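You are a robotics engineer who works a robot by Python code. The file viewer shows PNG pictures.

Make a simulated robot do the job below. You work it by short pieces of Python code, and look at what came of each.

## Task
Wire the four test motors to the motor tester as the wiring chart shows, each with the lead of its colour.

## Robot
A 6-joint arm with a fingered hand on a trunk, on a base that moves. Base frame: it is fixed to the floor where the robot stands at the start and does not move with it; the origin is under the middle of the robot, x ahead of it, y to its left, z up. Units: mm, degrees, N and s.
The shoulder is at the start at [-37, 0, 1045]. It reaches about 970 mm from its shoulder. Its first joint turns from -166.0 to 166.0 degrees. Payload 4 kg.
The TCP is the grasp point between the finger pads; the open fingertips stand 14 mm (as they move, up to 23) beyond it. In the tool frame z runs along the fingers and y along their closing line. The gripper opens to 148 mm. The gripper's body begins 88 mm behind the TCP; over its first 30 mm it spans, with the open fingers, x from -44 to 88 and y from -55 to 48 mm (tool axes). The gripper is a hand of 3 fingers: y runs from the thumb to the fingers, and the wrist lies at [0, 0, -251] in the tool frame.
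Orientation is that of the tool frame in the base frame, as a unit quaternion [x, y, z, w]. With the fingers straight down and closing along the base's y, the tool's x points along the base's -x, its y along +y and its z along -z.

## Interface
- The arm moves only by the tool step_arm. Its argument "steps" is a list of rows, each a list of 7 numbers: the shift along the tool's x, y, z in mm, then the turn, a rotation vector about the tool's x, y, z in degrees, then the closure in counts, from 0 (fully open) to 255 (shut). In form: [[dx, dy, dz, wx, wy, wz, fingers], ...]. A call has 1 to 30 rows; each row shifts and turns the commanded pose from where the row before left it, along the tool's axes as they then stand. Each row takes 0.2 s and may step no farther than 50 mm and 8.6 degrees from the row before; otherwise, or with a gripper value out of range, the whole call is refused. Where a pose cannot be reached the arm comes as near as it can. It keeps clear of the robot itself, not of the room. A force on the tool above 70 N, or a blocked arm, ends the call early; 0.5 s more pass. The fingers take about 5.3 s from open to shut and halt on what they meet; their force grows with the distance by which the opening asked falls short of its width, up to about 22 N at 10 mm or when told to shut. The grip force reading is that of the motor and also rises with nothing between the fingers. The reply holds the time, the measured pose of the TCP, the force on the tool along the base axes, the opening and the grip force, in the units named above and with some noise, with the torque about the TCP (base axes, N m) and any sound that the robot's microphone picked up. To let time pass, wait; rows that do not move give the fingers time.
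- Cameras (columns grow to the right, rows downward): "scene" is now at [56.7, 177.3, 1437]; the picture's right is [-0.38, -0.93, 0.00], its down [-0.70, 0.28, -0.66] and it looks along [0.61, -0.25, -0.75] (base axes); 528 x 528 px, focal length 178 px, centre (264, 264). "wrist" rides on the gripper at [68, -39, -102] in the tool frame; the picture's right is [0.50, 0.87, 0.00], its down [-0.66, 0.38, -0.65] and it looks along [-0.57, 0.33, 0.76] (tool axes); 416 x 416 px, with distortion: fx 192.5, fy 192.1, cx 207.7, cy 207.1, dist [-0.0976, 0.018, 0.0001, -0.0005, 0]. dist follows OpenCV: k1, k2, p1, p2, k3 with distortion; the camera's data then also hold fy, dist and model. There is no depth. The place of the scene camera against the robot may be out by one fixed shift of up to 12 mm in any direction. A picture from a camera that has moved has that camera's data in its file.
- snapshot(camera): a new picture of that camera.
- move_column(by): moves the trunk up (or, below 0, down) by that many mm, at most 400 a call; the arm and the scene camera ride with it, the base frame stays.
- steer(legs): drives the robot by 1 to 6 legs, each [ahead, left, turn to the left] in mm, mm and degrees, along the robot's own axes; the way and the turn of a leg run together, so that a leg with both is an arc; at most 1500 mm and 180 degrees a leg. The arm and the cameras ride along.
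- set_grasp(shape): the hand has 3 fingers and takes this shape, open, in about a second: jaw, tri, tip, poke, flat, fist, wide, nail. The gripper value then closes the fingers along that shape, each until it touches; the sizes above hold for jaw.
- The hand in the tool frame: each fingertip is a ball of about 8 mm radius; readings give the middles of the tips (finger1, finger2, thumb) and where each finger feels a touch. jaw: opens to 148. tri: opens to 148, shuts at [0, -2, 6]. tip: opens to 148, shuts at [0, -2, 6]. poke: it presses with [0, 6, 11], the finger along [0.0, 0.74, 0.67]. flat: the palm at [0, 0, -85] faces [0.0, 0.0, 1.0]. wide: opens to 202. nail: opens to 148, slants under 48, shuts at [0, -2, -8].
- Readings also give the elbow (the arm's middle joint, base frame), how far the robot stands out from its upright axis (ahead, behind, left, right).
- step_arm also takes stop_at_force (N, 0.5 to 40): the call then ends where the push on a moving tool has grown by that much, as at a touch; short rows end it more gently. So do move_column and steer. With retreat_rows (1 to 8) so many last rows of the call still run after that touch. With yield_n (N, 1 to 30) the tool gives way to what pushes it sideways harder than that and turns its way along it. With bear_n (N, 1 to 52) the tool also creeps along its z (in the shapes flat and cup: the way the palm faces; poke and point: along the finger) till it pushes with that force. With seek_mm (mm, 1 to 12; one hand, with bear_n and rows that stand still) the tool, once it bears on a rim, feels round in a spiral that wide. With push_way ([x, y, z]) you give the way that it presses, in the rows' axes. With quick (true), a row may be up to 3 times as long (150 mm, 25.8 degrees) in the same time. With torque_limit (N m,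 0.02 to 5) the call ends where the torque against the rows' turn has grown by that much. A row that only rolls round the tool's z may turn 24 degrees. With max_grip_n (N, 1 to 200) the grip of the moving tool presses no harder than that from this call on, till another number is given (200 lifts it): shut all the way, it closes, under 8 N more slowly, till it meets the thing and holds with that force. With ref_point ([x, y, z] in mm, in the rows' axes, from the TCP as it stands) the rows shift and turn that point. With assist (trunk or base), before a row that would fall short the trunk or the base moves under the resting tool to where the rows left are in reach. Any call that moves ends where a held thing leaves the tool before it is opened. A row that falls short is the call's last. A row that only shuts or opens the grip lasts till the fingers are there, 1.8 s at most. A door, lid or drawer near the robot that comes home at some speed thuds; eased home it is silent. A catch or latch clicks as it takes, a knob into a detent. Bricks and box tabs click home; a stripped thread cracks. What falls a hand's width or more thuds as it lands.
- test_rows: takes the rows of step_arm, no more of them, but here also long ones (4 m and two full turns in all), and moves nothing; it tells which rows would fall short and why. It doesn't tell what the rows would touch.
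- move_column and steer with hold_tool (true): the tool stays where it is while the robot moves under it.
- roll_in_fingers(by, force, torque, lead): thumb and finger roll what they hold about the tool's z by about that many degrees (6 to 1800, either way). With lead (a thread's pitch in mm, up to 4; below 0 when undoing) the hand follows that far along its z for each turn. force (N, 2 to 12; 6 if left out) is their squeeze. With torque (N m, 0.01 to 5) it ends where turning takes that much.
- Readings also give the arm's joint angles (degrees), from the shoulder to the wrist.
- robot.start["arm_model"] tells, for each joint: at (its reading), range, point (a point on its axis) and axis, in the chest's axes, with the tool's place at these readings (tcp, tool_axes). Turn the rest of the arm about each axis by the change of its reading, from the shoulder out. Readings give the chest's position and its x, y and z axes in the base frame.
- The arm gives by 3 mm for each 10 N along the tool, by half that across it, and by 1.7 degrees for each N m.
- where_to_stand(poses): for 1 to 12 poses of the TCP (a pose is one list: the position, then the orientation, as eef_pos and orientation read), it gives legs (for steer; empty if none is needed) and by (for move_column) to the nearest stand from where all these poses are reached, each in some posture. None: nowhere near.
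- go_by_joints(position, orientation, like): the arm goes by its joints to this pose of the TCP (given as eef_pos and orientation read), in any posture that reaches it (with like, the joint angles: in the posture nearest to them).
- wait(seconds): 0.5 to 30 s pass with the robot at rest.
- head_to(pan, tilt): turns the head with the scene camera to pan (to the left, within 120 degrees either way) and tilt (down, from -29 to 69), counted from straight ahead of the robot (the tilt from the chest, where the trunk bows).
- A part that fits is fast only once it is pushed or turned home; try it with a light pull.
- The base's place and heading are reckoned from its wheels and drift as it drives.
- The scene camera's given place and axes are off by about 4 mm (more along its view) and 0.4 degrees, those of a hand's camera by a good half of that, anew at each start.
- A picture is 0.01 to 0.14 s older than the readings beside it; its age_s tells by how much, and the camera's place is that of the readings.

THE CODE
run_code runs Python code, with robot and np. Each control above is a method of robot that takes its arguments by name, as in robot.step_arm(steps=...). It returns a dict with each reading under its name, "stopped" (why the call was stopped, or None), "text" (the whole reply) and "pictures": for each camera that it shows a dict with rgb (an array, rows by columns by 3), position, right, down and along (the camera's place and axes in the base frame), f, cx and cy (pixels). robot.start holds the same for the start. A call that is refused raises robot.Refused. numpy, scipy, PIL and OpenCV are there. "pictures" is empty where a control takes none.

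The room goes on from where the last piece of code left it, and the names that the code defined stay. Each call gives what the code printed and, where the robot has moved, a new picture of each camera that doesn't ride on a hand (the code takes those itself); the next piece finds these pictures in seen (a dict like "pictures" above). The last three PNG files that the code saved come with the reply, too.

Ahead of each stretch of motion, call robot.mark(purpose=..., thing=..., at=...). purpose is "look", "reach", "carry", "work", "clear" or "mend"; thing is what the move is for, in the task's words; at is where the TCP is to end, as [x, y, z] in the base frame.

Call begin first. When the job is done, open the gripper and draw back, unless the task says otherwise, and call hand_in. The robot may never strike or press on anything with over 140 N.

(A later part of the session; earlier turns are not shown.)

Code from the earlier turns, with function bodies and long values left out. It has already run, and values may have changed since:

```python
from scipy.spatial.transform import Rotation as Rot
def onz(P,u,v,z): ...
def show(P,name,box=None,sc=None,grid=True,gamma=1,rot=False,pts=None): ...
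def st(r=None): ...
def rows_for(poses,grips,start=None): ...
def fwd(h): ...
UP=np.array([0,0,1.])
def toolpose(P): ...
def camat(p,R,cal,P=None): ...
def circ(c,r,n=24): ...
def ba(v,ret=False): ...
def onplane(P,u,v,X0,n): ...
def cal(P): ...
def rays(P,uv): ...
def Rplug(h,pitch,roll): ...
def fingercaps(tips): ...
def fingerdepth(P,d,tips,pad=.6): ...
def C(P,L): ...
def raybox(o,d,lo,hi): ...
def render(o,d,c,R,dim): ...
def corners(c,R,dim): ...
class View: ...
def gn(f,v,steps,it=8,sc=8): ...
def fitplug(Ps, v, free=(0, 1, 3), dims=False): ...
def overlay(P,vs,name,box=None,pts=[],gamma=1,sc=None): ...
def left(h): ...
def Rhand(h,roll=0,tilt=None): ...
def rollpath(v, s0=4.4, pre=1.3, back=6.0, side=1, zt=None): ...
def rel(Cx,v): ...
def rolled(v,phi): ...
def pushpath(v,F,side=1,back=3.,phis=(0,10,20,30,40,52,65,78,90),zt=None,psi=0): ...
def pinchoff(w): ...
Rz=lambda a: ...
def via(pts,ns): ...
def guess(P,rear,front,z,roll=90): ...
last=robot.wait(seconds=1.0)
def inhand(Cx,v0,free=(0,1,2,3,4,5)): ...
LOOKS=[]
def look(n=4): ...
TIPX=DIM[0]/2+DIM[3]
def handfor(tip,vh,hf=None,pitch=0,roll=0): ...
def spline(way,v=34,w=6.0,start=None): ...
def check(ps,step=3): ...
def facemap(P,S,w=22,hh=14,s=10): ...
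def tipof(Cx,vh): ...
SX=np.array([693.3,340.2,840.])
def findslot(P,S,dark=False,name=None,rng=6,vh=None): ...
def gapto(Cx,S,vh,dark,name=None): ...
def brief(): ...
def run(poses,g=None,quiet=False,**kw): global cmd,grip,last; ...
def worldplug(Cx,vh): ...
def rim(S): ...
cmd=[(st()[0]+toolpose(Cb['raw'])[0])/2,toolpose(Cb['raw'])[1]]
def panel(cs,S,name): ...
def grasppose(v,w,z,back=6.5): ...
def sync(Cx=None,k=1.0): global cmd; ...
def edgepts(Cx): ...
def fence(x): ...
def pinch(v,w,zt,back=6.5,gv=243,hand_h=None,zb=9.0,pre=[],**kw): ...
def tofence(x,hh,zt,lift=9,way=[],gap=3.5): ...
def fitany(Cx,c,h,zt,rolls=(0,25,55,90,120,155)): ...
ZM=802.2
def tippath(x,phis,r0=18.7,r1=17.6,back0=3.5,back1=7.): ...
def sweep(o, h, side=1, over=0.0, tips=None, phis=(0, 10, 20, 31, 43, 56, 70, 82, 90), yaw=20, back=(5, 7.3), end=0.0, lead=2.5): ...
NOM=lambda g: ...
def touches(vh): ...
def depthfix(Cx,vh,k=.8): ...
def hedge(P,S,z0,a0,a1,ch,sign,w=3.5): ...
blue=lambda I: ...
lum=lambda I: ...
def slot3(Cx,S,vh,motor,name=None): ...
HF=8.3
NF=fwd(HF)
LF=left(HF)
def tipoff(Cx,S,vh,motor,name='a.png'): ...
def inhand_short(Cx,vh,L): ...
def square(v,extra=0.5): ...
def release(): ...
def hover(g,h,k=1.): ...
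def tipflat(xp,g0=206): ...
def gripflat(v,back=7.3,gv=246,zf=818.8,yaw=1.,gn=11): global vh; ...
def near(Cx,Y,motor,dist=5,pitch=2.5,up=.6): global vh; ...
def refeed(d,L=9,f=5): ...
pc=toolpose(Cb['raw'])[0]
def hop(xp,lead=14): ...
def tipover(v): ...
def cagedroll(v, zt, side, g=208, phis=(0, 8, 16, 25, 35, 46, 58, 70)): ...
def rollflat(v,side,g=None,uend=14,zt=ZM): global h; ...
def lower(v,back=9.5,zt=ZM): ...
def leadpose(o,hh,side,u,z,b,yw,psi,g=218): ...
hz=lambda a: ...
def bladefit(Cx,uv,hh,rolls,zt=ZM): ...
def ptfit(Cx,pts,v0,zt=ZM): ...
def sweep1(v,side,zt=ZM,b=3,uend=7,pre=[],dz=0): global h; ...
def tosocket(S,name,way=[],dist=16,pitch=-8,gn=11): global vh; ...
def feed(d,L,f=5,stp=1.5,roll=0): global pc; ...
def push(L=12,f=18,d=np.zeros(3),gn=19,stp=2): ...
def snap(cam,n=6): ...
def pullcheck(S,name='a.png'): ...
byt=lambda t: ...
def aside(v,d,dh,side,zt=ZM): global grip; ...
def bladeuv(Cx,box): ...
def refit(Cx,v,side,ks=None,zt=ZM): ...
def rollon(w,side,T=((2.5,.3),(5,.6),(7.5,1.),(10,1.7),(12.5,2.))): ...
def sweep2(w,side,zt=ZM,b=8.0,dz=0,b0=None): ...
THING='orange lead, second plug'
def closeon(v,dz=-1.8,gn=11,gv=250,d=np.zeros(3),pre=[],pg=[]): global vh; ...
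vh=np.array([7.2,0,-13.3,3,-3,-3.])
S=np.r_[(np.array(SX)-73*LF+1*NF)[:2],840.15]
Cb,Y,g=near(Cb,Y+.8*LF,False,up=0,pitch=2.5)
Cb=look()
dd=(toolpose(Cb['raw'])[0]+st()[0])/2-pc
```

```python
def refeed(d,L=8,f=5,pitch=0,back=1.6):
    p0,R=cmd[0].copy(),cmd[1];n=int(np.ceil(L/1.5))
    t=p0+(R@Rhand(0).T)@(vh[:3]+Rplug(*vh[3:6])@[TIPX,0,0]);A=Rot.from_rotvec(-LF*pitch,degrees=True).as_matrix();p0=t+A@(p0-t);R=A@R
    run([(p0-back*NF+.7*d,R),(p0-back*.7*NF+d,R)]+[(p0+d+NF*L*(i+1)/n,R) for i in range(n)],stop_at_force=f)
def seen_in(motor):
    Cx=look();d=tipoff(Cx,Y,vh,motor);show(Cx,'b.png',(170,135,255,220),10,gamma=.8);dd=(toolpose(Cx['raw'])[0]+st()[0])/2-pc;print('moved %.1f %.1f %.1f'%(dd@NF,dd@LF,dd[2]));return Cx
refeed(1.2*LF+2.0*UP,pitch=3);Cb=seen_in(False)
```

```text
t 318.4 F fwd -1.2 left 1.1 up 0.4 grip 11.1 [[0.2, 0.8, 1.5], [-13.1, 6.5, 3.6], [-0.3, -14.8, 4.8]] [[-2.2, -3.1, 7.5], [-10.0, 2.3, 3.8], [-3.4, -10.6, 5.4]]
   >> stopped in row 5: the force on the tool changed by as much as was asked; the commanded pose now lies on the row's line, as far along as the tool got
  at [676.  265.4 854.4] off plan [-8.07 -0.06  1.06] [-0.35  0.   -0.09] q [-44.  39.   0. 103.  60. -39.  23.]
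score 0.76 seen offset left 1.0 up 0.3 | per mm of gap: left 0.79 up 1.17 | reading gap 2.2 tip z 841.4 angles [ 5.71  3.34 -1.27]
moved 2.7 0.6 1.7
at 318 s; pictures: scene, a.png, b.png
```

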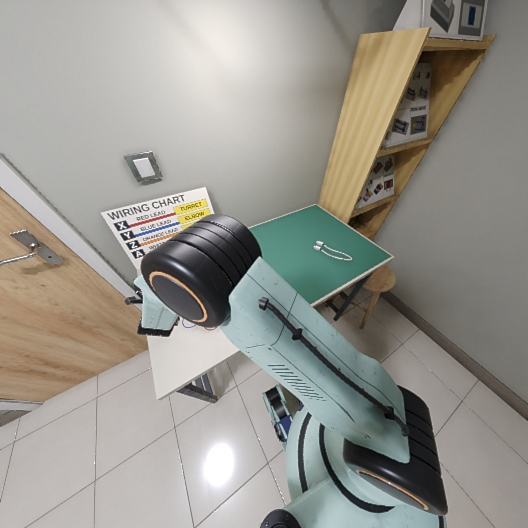

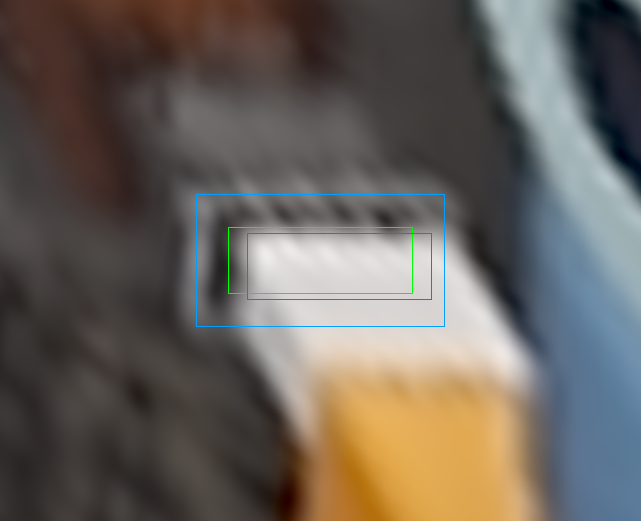

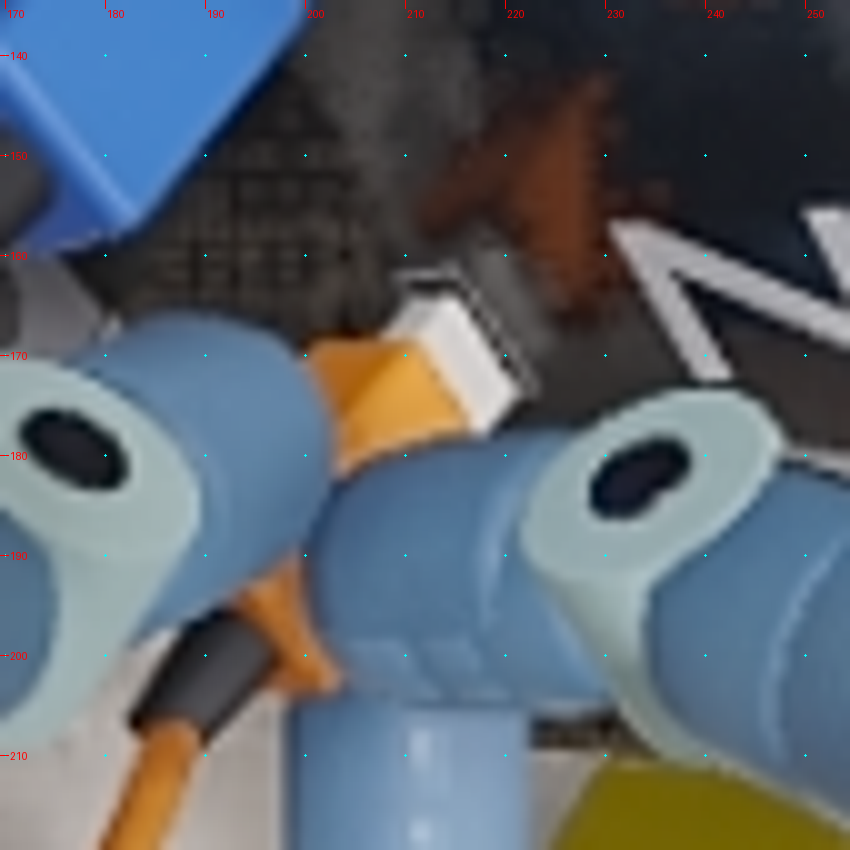

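```python
def refeed(d,L=8,f=5,pitch=0,yaw=0,back=1.6):
    p0,R=cmd[0].copy(),cmd[1];n=int(np.ceil(L/1.5))
    t=p0+(R@Rhand(0).T)@(vh[:3]+Rplug(*vh[3:6])@[TIPX,0,0]);A=Rot.from_rotvec(-LF*pitch+UP*yaw,degrees=True).as_matrix();p0=t+A@(p0-t);R=A@R
    run([(p0-back*NF+.7*d,R),(p0-back*.7*NF+d,R)]+[(p0+d+NF*L*(i+1)/n,R) for i in range(n)],stop_at_force=f)
refeed(1.7*LF+.6*UP,yaw=2.5,back=1.2);Cb=seen_in(False)
```

```text
t 320.1 F fwd -1.8 left -1.0 up 0.2 grip 10.6 [[0.2, 0.8, 1.5], [-12.7, 6.6, 4.5], [-0.3, -14.8, 4.8]] [[-1.8, -2.9, 9.3], [-10.3, 3.2, 5.0], [-2.2, -10.8, 5.3]]
   >> stopped in row 6: the force on the tool changed by as much as was asked; the commanded pose now lies on the row's line, as far along as the tool got
  at [677.4 265.4 854.2] off plan [-6.51 -1.72 -0.8 ] [-0.28 -0.03  0.06] q [-43.  38.   0. 104.  56. -37.  25.]
score 0.47 seen offset left -0.8 up -1.0 | per mm of gap: left 0.72 up 1.14 | reading gap 1.7 tip z 840.0 angles [7.51 0.7  0.69]
moved 3.6 0.5 1.4
at 320 s; pictures: scene, a.png, b.png
```

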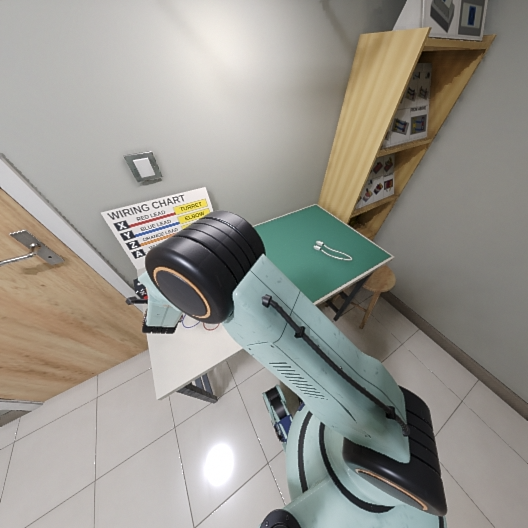

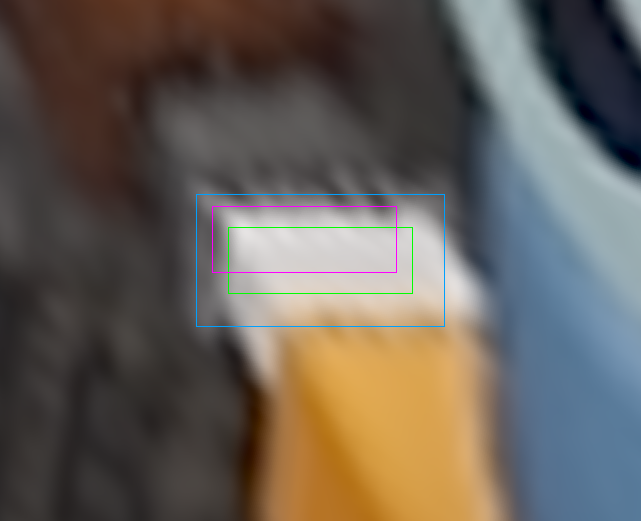

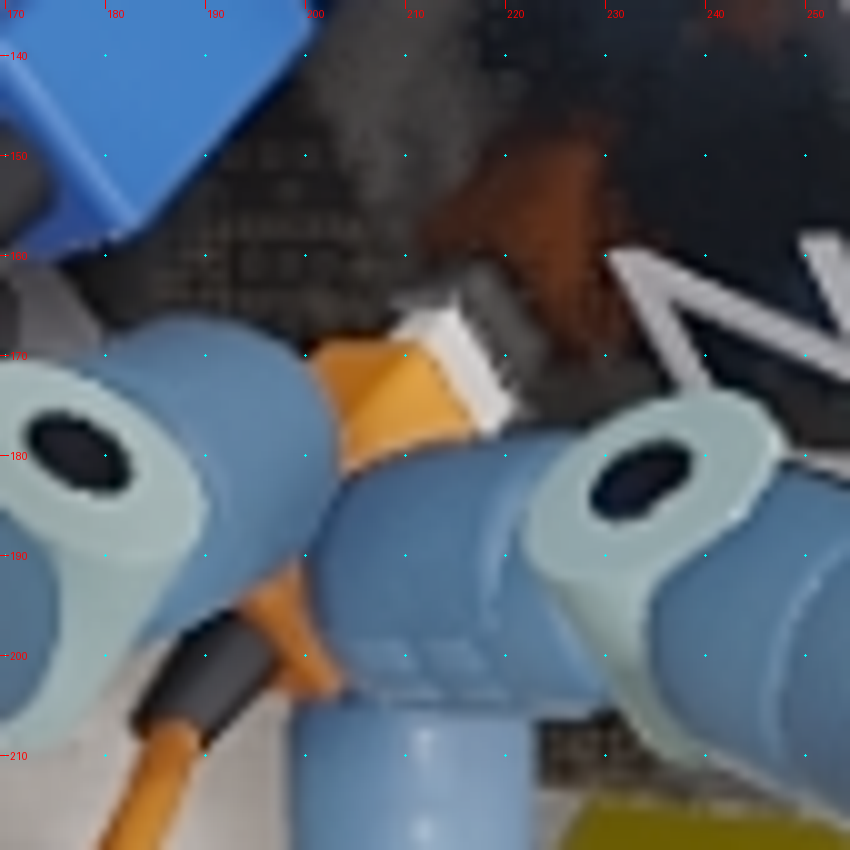

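```python
Cb=push(11,18,d=-.6*UP-.3*LF)
if 'snap' in last['text']: print('pull',pullcheck(Y,'c.png'))
```

```text
t 321.8 F fwd -9.1 left 0.2 up 4.3 grip 19.0 [[-1.3, -0.8, -0.6], [-13.6, 6.5, 3.8], [0.6, -14.8, 4.3]] [[-3.0, -3.8, 6.7], [-10.1, 1.9, 4.1], [-1.8, -9.8, 3.6]]
   >> heard: snap
  at [683.9 267.  855.6] off plan [-4.43  0.31  2.  ] [-0.46  0.04  0.1 ] q [-42.  39.   0. 102.  57. -36.  24.]
moved 10.9 1.1 3.0
t 323.3 F fwd 2.2 left 0.7 up 2.0 grip 19.0 [[-1.1, -0.4, -0.2], [-12.7, 6.8, 4.5], [0.6, -14.8, 4.3]] [[-2.5, -2.8, 7.6], [-11.0, 3.6, 5.2], [-2.3, -9.9, 3.6]]
  at [681.1 265.6 855.4] off plan [ 0.15 -0.09  0.72] [-0.37 -0.07  0.01] q [-42.  38.   0. 103.  56. -37.  25.]
pull 2.249159007697859
at 323 s; pictures: scene, b.png, a.png, c.png
```

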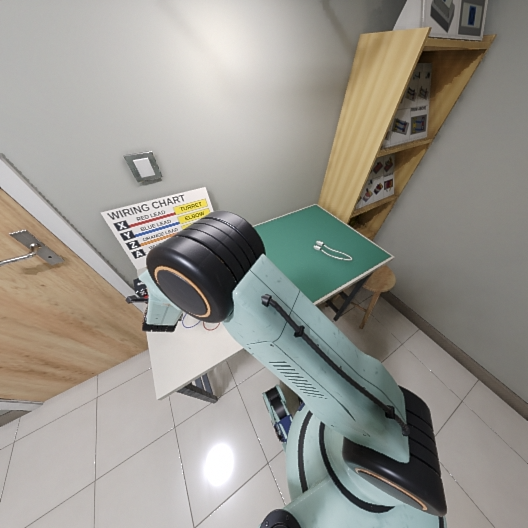

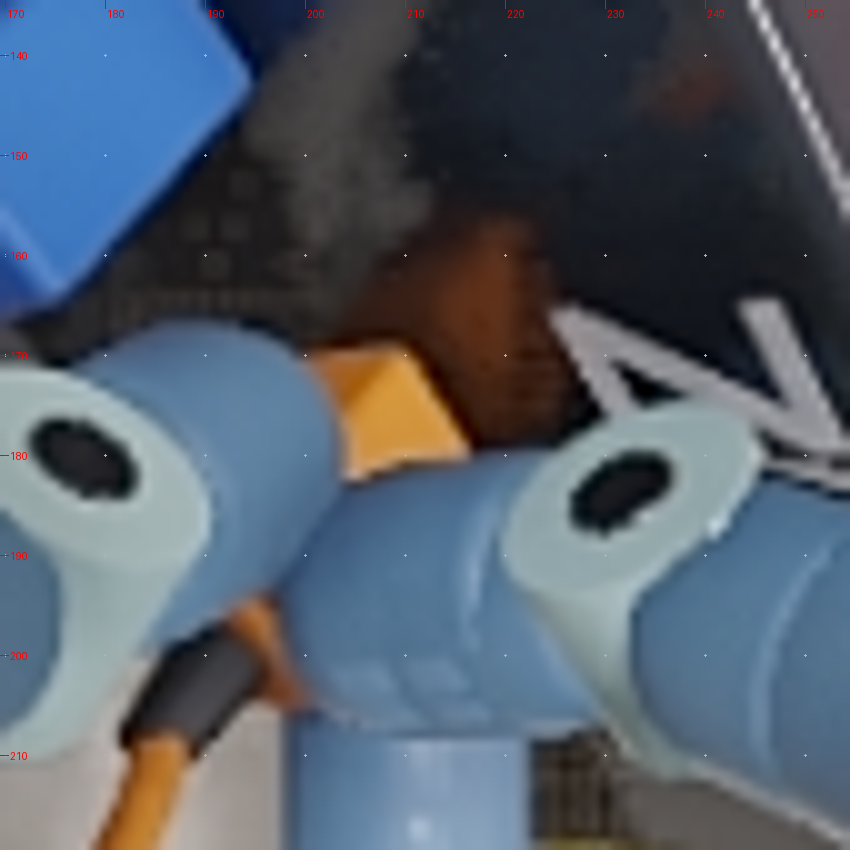

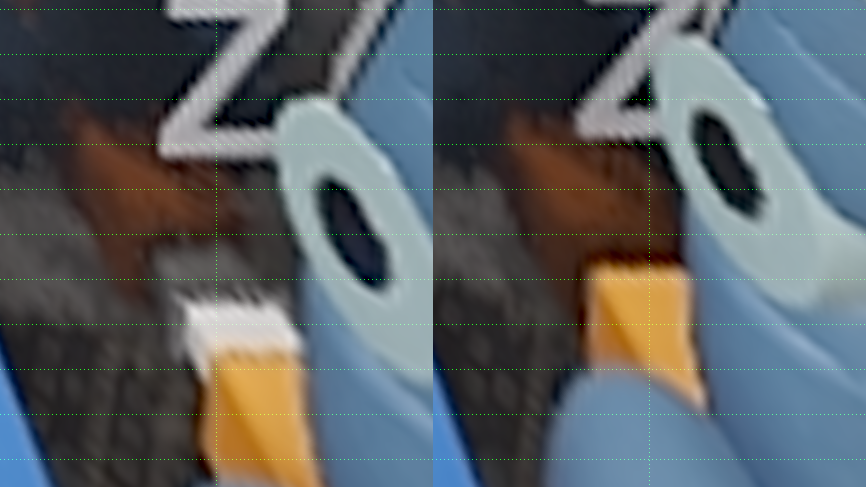

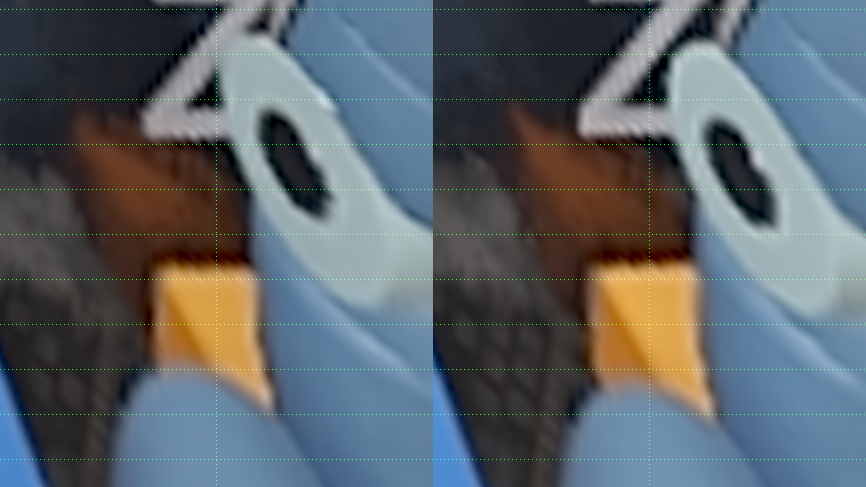

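```python
Cb=push(12,17,d=-1.2*UP,stp=3)
```

```text
t 324.9 F fwd -5.4 left 2.8 up 5.3 grip 19.1 [[-0.8, -2.3, -0.7], [-8.1, 8.4, 2.9], [0.6, -14.8, 4.3]] [[-3.0, -3.2, 5.7], [-7.1, 3.2, 7.8], [-2.7, -11.4, 4.5]]
   >> stopped in row 4: the force on the tool changed by as much as was asked; the commanded pose now lies on the row's line, as far along as the tool got
  at [685.2 265.8 856. ] off plan [-7.62 -1.62  2.52] [-0.38  0.36  0.25] q [-42.  39.   0. 102.  57. -36.  24.]
moved 11.4 0.4 2.9
at 325 s; pictures: scene, b.png, a.png
```

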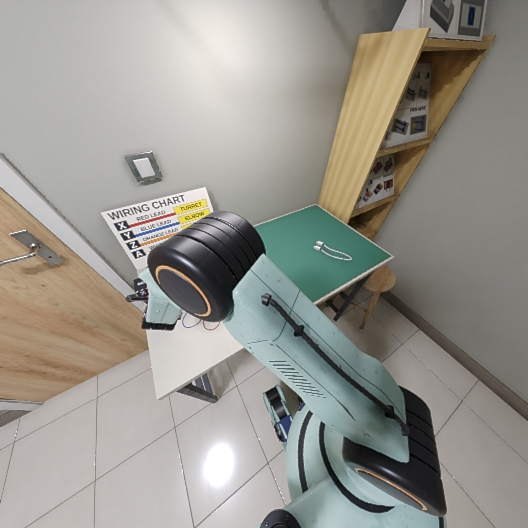

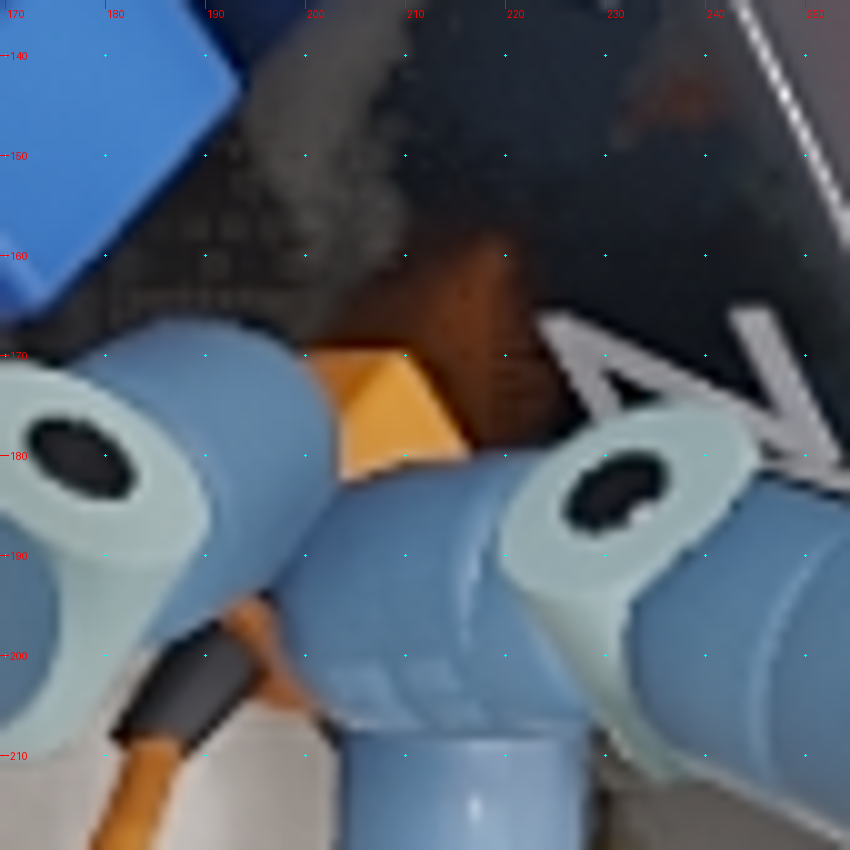

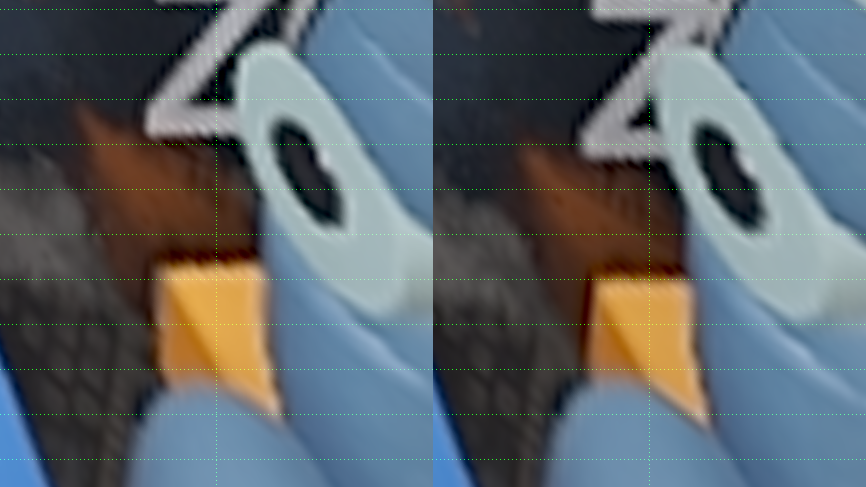

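```python
cmd[0]=cmd[0].copy();p0=cmd[0]
def release(d=np.zeros(3)):
    p0,R=cmd[0]+d,cmd[1];robot.mark(purpose='clear',thing=THING,at=(p0-12*NF+18*UP).tolist())
    run(([(p0,R)] if d.any() else [])+[(p0,R)],216);run([(p0-2.5*NF+4*UP,R),(p0-9*NF+16*UP,R)],208,quiet=True)
release(-4*NF+1.5*UP)
Cr=look();sync();panel([LOOKS[-2],Cr],Y,'c.png');show(Cr,'b.png',(80,20,300,240),4)
c=byt(275.1)
w1=guess(c,(252,88),(238,73),815.7);w2=guess(c,(261,54),(248,38),815.7)
for w_ in (w1,w2):
    w_[:],e=fitplug([c],w_);print(w_,e)
print(fitplug([byt(268.8)],w1),fitplug([byt(304.1)],w1),(w1[:3]-w2[:3])@left(w1[3]))
overlay(c,[w1,w2],'a.png')
```

```text
t 325.7 F fwd -1.8 left -0.5 up -1.4 grip 0.0 [[13.2, 7.2, 5.6], [-16.2, 10.8, 6.4], [-0.3, -18.8, 5.5]] [[15.5, 12.2, 9.6], None, None]
  at [684.2 264.6 855. ] off plan [ 2.96 -0.62 -2.5 ] [-0.43  0.37  0.34] q [-42.  38.   0. 103.  56. -36.  24.]
sync [ 3.33  0.88 -2.83] [-0.34  0.16  0.11]
[ 693.19 -436.42  808.95   36.34    0.     90.  ] 8.0
[ 717.02 -467.82  808.95   35.48    0.     90.  ] 7.9
(array([ 694.26, -433.78,  808.95,   36.36,    0.  ,   90.  ]), 9.2) (array([ 692.88, -436.09,  808.95,   36.91,    0.  ,   90.  ]), 7.4) 39.41222030671658
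at 327 s; pictures: scene, c.png, b.png, a.png
```

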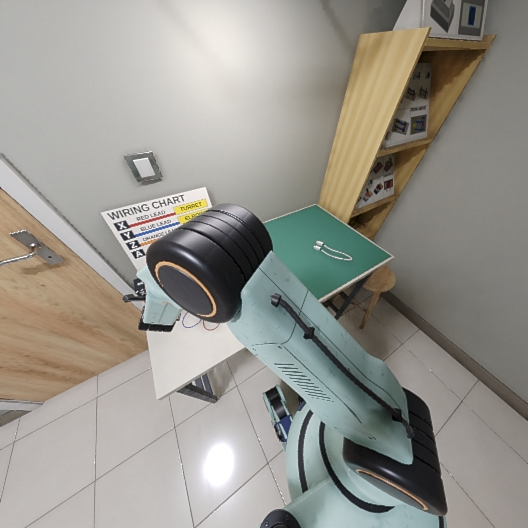

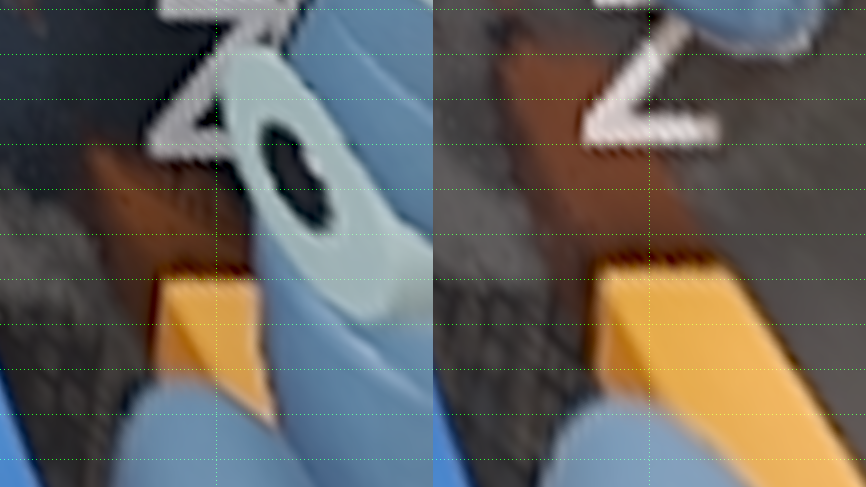

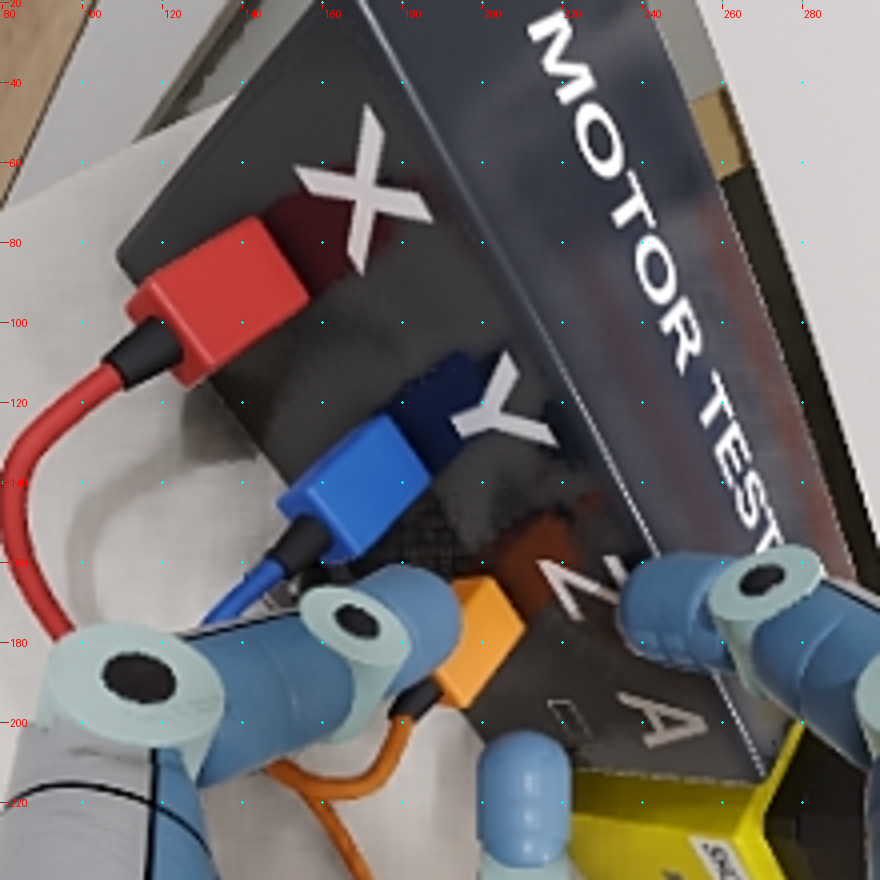

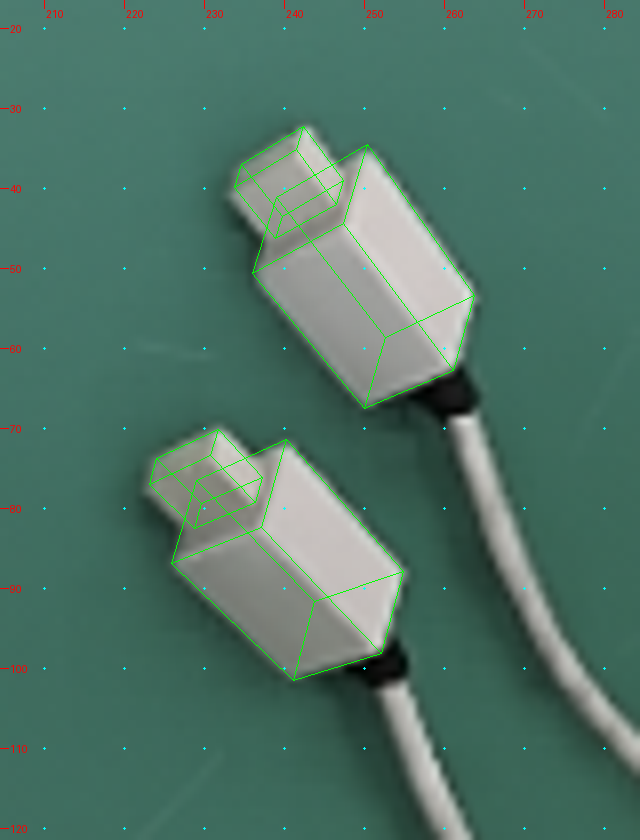

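```python
g,R=grasppose(w1,11.2,ZM+9,back=5)
THING='white lead, first plug';robot.mark(purpose='reach',thing=THING,at=g.tolist())
ps=spline([(cmd[0]-35*NF+28*UP-15*LF,Rhand(8,tilt=46)),(np.array([632,60,915.]),Rhand(12)),(np.array([650,-220,895.]),Rhand(25)),(hover(g,w1[3]),R)],v=42,w=7)
wa=w1.copy();wa[:3]+=45*left(42);wa[3]+=12;o=np.r_[wa[:2],ZM]+5.6*left(wa[3])
fut=spline([(g,R),grasppose(wa,11.2,ZM+9),leadpose(o,wa[3],-1,-25,10,3,20,0),leadpose(o,wa[3],-1,7,21,3,8,-17),leadpose(o,wa[3],-1,25,22,8,0,-22),leadpose(o,wa[3],-1,35,9.6,8,0,0)],start=ps[-1])
print(check(ps),check(ps+fut))
if check(ps+fut):
    h=w1[3];run(ps,208,max_grip_n=200)
    Cb=look();sync();w1,e=fitplug([Cb],w1);print(w1,e);overlay(Cb,[w1],'a.png');show(Cb,'b.png')
```

```text
n 21 min [ -44.   11.   78. -112.  -62.    6.    0.] max [ 46.  48. 134.  76. -23. 115.   0.] maxstep [ 7.  5.  8. 19.  4. 12.  0.]
n 39 min [ -44.   11.   33. -129.  -93.    6.    0.] max [ 46.  71. 134.  76. -23. 135.   0.] maxstep [ 7.  6. 14. 19.  7. 12.  0.]
True True
n 39 min [ -44.   11.   33. -129.  -93.    6.    0.] max [ 46.  71. 134.  76. -23. 135.   0.] maxstep [ 7.  6. 14. 19.  7. 12.  0.]
t 331.2 F fwd -0.1 left -0.3 up -0.7 grip 0.0 [[18.9, 11.7, 6.4], [-18.5, 10.3, 6.3], [0.2, -22.0, 6.1]] None
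  at [ 671.4 -438.8  845.6] off plan [-4.63 -3.42  0.55] [-0.02  0.    0.17] q [  46.   48.    0.   78. -113.  -62.  115.]
sync [-4.5  -3.29  0.27] [-0.17 -0.02  0.17]
[ 695.02 -438.37  808.95   37.24    0.     90.  ] 10.2
at 331 s; pictures: scene, a.png, b.png
```

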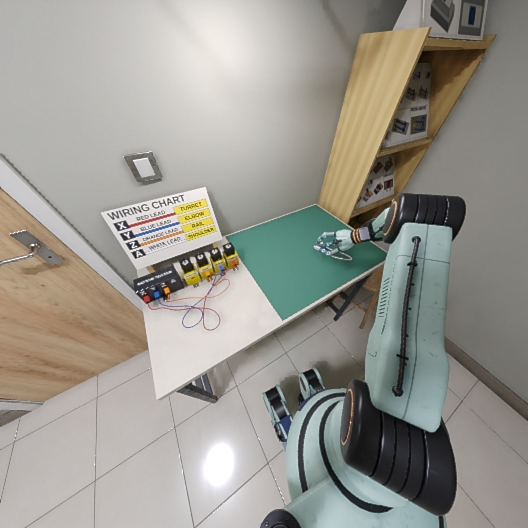

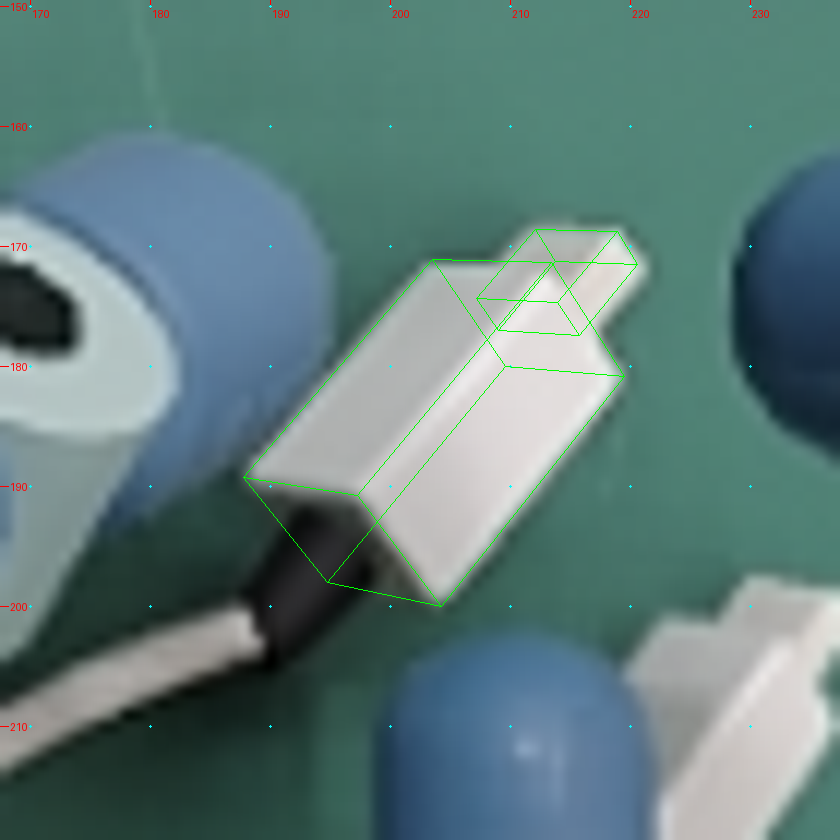

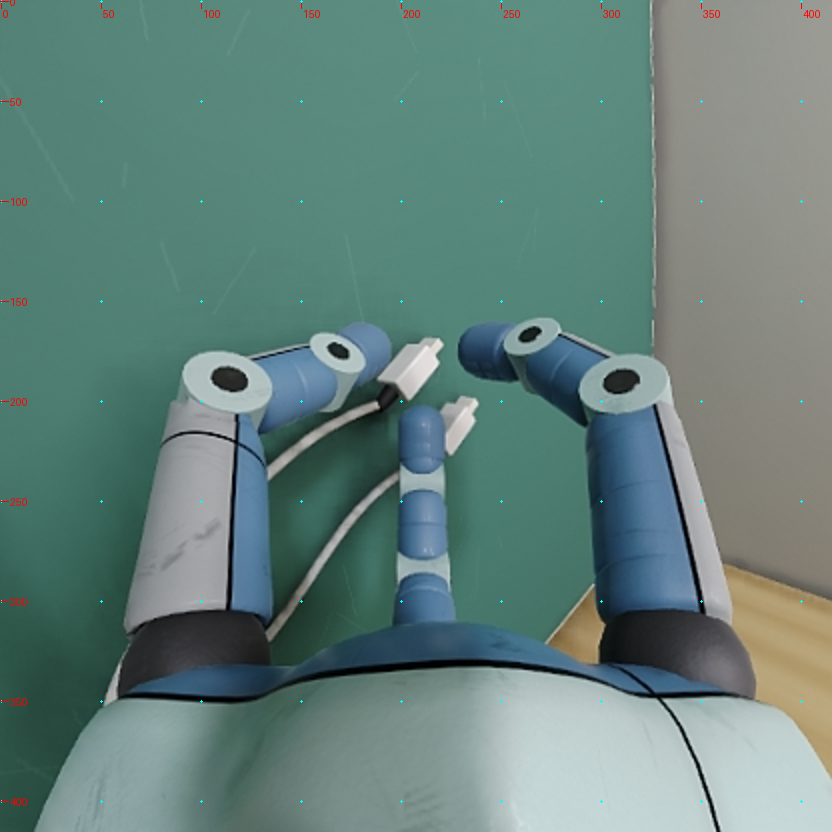

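```python
Sc=snap('scene',2);print('shelf foot',onz(Sc,348,223,800),'table corner',onz(Sc,393,257,800),last['elbow'])
for dl,db,dh in ((50,0,14),(60,10,18),(75,20,22)):
    wa=w1.copy();wa[:3]+=dl*left(42)-db*fwd(42);wa[3]+=dh;o=np.r_[wa[:2],ZM]+5.6*left(wa[3])
    fut=spline([grasppose(w1,11.2,ZM+9),grasppose(wa,11.2,ZM+9),leadpose(o,wa[3],-1,-25,10,3,20,0),leadpose(o,wa[3],-1,-5,21,3,15,-12),leadpose(o,wa[3],-1,7,21,3,8,-17),leadpose(o,wa[3],-1,15,22,8,6,-21),leadpose(o,wa[3],-1,35,9.6,8,0,0)])
    print(wa[:4],check(fut),'wrist ymin',min((p-251*R[:,2])[1] for p,R in fut),'xmax',max((p-251*R[:,2])[0] for p,R in fut))
```

```text
shelf foot [ 820.61 -729.72  800.  ] table corner [ 512.66 -748.59  800.  ] [349.0, -331.8, 1225.7]
n 18 min [  42.   49.   23. -130. -100.  105.    0.] max [  46.   76.   81. -113.  -62.  135.    0.] maxstep [ 1.  7. 16.  4.  8.  7.  0.]
[ 661.56 -401.21  808.95   51.24] True wrist ymin -600.1503147895133 xmax 632.2441193600201
n 19 min [  42.   50.   23. -132. -103.  103.    0.] max [  46.   76.   80. -113.  -62.  133.    0.] maxstep [ 1.  7. 16.  3.  8.  7.  0.]
[ 647.44 -400.47  808.95   55.24] True wrist ymin -601.2970515709642 xmax 631.8399499139259
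n 19 min [  42.   50.   30. -134. -104.  101.    0.] max [  47.   73.   80. -113.  -62.  129.    0.] maxstep [ 1.  6. 14.  3.  7.  7.  0.]
[ 629.97 -396.01  808.95   59.24] True wrist ymin -598.1053251833307 xmax 628.4832583409273
at 331 s; pictures: none, as the robot has not moved
```

```python
Cb,v=aside(w1,55*left(44),14,1)
```

```text
t 333.1 F fwd 0.3 left 1.5 up -0.7 grip 6.8 [[5.2, 3.3, 1.7], [-11.3, 8.3, 5.5], [0.5, -12.3, 4.6]] [[0.1, 5.6, 10.2], [-7.2, 3.1, 5.5], [-1.8, -6.8, 4.7]]
  at [ 693.6 -438.7  823. ] off plan [1.93 2.21 1.35] [-0.21 -0.01 -0.35] q [  45.   53.    0.   73. -113.  -62.  116.]
n 5 min [  45.   52.   73. -119.  -70.  108.    0.] max [  45.   53.   75. -114.  -63.  116.    0.] maxstep [0. 1. 2. 2. 3. 3. 0.]
n 7 min [  43.   37.   75. -120.  -71.  102.    0.] max [ 45.  51. 104. -97. -52. 110.   0.] maxstep [1. 3. 7. 6. 5. 2. 0.]
t 337.4 F fwd 0.3 left -0.5 up -0.3 grip 0.0 [[16.1, 9.9, 5.8], [-16.1, 9.6, 5.5], [-0.8, -18.9, 6.1]] None
  at [ 636.8 -368.8  841.1] off plan [3.14 2.67 1.99] [-0.12  0.06 -0.1 ] q [ 43.  37.   0. 104. -97. -51. 102.]
sync [2.92 3.48 1.23] [-0.01  0.12 -0.06]
[(93, 4.3), (25, 5.9)]
[ 659.72 -396.35  809.25   55.99    0.     93.53] 4.2
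f1 fwd 25.8 left 27.2 up 49.7
f2 fwd 1.6 left 22.2 up 29.1
th fwd 16.7 left 50.8 up 28.0
at 337 s; pictures: scene, a.png, b.png
```

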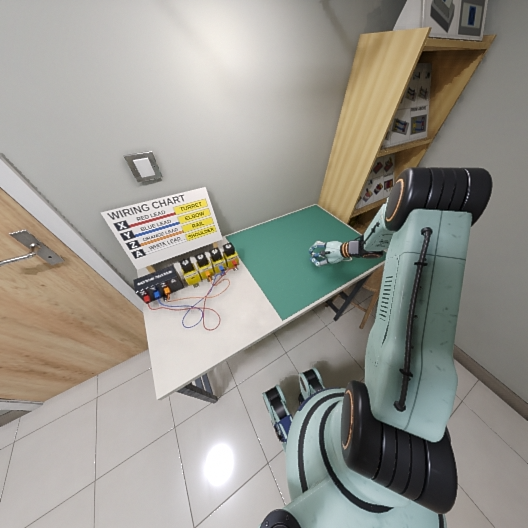

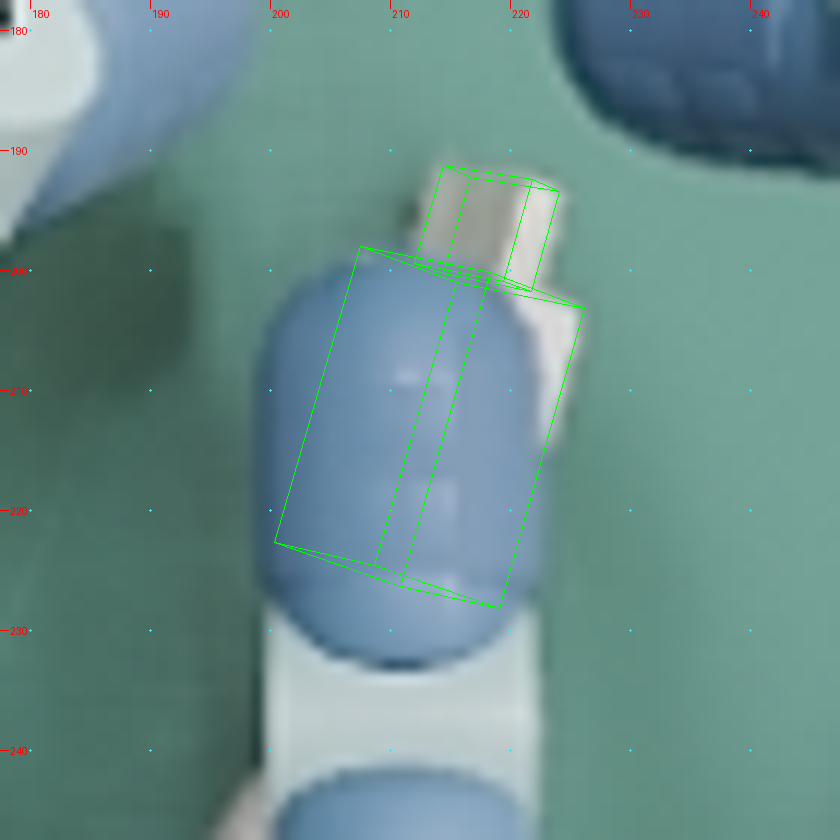

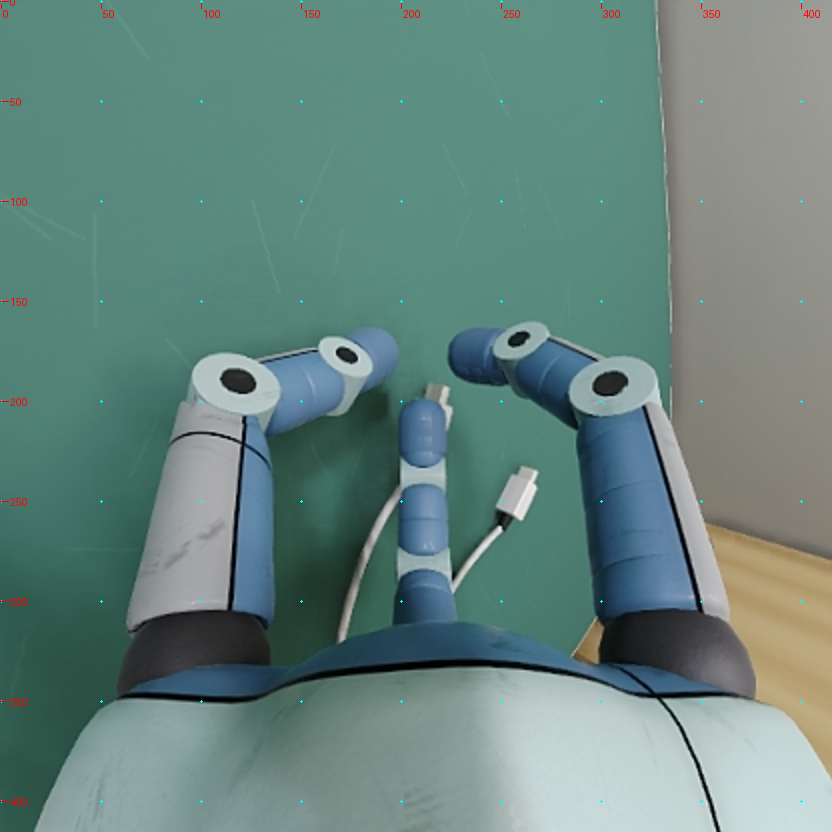

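```python
def refit(Cx,v,side,ks=None,zt=ZM):
    show(Cx,'b.png',(145,130,235,220) if side==-1 else (160,160,250,250),10,gamma=1)
    p,R=toolpose(Cx['raw']);F=p+R@np.array(Cx['tips'])[1 if side==1 else 2];fs=[]
    for a,k in ((0,0),(0,4),(20,6),(40,9.5),(55,12),(90,15)):
        for b in (2,6):
            a2=a if side==-1 else -a;c=F-side*k*left(v[3])+b*fwd(v[3]);fs.append(fitplug([Cx],[c[0],c[1],zt+hz(a),v[3],0,a2],free=(0,1,3,5)))
    fs.sort(key=lambda a:a[1]);print([(round(f[0][3]),round(f[0][5]),f[1]) for f in fs]);w=fs[0][0]
    d=w[:3]-Cx['position'];w[:3]+=d*(zt+hz(w[5])-w[2])/d[2];w,e=fitplug([Cx],w,free=(0,1,3,5));print(w,e);overlay(Cx,[w],'a.png');rel(Cx,w);return w
v[3]=55
Cb,w=sweep1(v,1,dz=-1.5,b=4)
```

```text
n 11 min [  44.   40.   93. -104.  -59.   81.    0.] max [ 45.  45.  99. -96. -55. 103.   0.] maxstep [0. 1. 2. 3. 1. 5. 0.]
t 340.0 F fwd 0.0 left -0.4 up -0.5 grip 0.0 [[16.1, 9.9, 5.8], [-16.2, 9.7, 4.7], [-0.8, -18.9, 6.1]] None
  at [ 655.6 -392.3  827.2] off plan [ 0.48  0.68 -0.51] [-0.28 -0.03  0.21] q [  45.   45.    0.   92. -100.  -59.   81.]
[(54, -90, 11.1), (55, -90, 11.4), (50, -31, 11.6), (47, -51, 12.2), (46, -51, 12.3), (47, -48, 12.3), (47, -18, 12.5), (45, -50, 12.5), (51, -50, 12.8), (52, -52, 13.2), (50, -51, 14.0), (47, -48, 14.3)]
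[ 680.19 -410.1   808.96   51.84    0.    -90.25] 11.1
f1 fwd 15.1 left 31.0 up 37.1
f2 fwd -5.5 left 11.3 up 21.8
th fwd -2.4 left 41.8 up 10.7
at 340 s; pictures: scene, b.png, a.png
```

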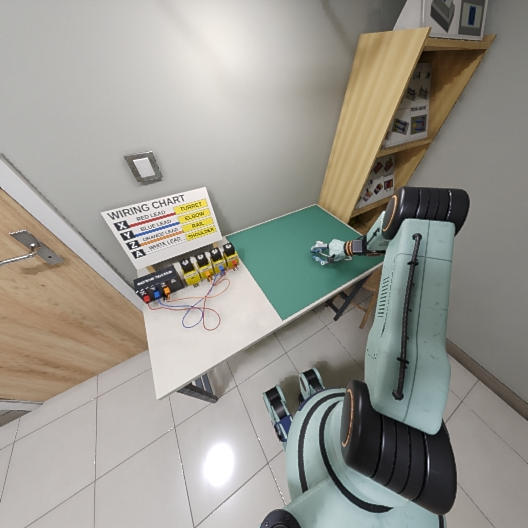

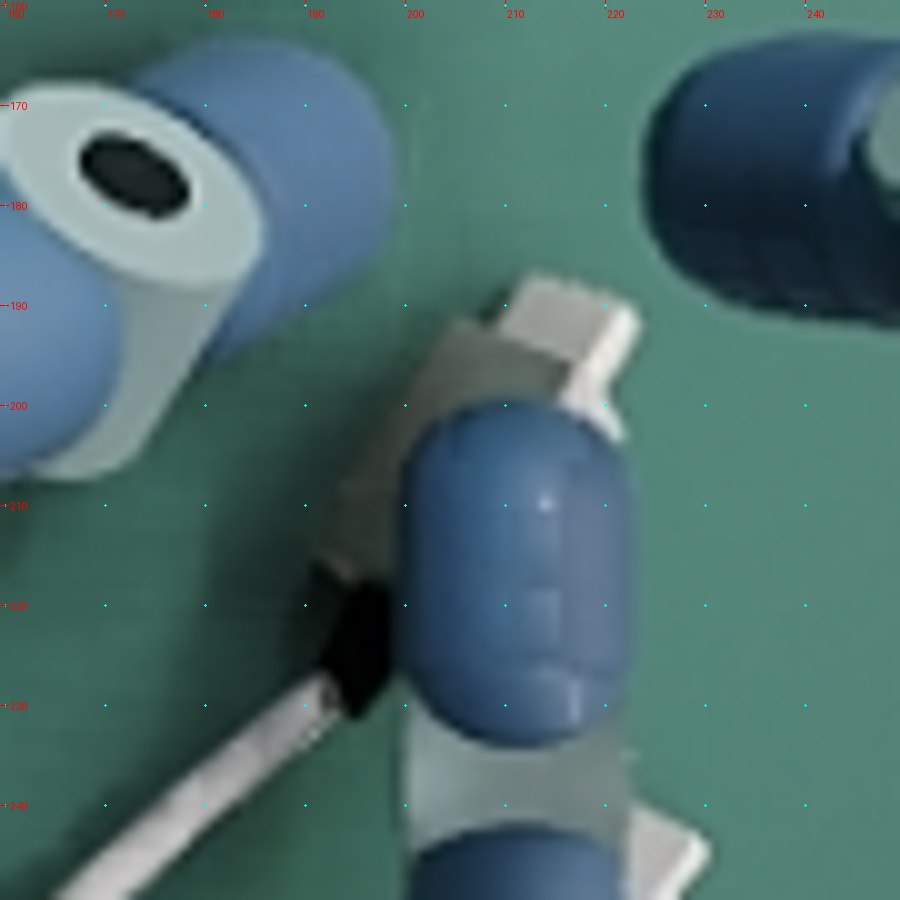

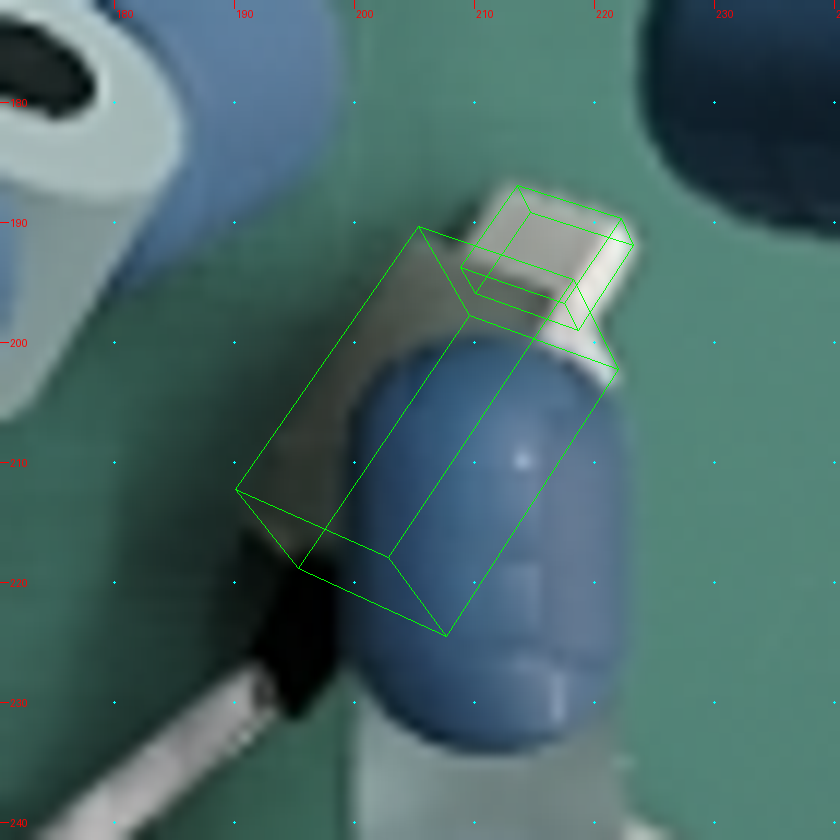

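```python
v=w.copy();v[5]=90;v[3]=51;h=hh=v[3];o=np.r_[v[:2],ZM]-5.6*left(hh)
off=(toolpose(Cb['raw'])[0]-cmd[0]);off[2]=.5*(off[2]+st()[0][2]-cmd[0][2]);print(off)
oo=o-off
ps=[leadpose(oo,hh,1,u,z,5,6,psi) for u,z,psi in((-17.3,23.5,-11),(-13,26,-5),(-7,25.7,0),(-6.4,21.8,0))]
assert check(ps);run(ps+ps[-1:]*2)
Cb=look();w=refit(Cb,v,1);rel(Cb,v)
```

```text
[ 0.65 -0.02 -0.82]
n 4 min [  44.   44.   79. -116.  -66.   91.    0.] max [  45.   49.   91. -105.  -59.  111.    0.] maxstep [ 0.  2.  6.  6.  3. 11.  0.]
t 341.3 F fwd 0.1 left -0.0 up 1.4 grip 0.0 [[16.1, 9.9, 5.8], [-15.0, 10.0, 6.0], [-0.8, -18.9, 6.1]] [None, [-19.6, 7.1, 14.3], None]
  at [ 666.2 -400.4  835.8] off plan [0.57 0.26 0.07] [-0.11  0.25  0.11] q [  44.   49.    0.   79. -116.  -66.  111.]
[(54, 4, 10.4), (55, -81, 10.8), (54, 4, 11.2), (55, 5, 11.3), (53, -71, 11.4), (55, 5, 11.7), (55, 5, 11.8), (38, -92, 14.7), (44, -85, 15.2), (47, 42, 15.3), (40, -101, 17.4), (40, -97, 17.7)]
[ 682.21 -409.92  808.29   54.3     0.      4.49] 11.1
f1 fwd 15.8 left 16.1 up 45.1
f2 fwd -4.4 left 3.6 up 25.1
th fwd -0.6 left 35.5 up 23.5
f1 fwd 16.3 left 15.5 up 45.1
f2 fwd -3.2 left 1.9 up 25.1
th fwd -1.2 left 34.0 up 23.5
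at 341 s; pictures: scene, b.png, a.png
```

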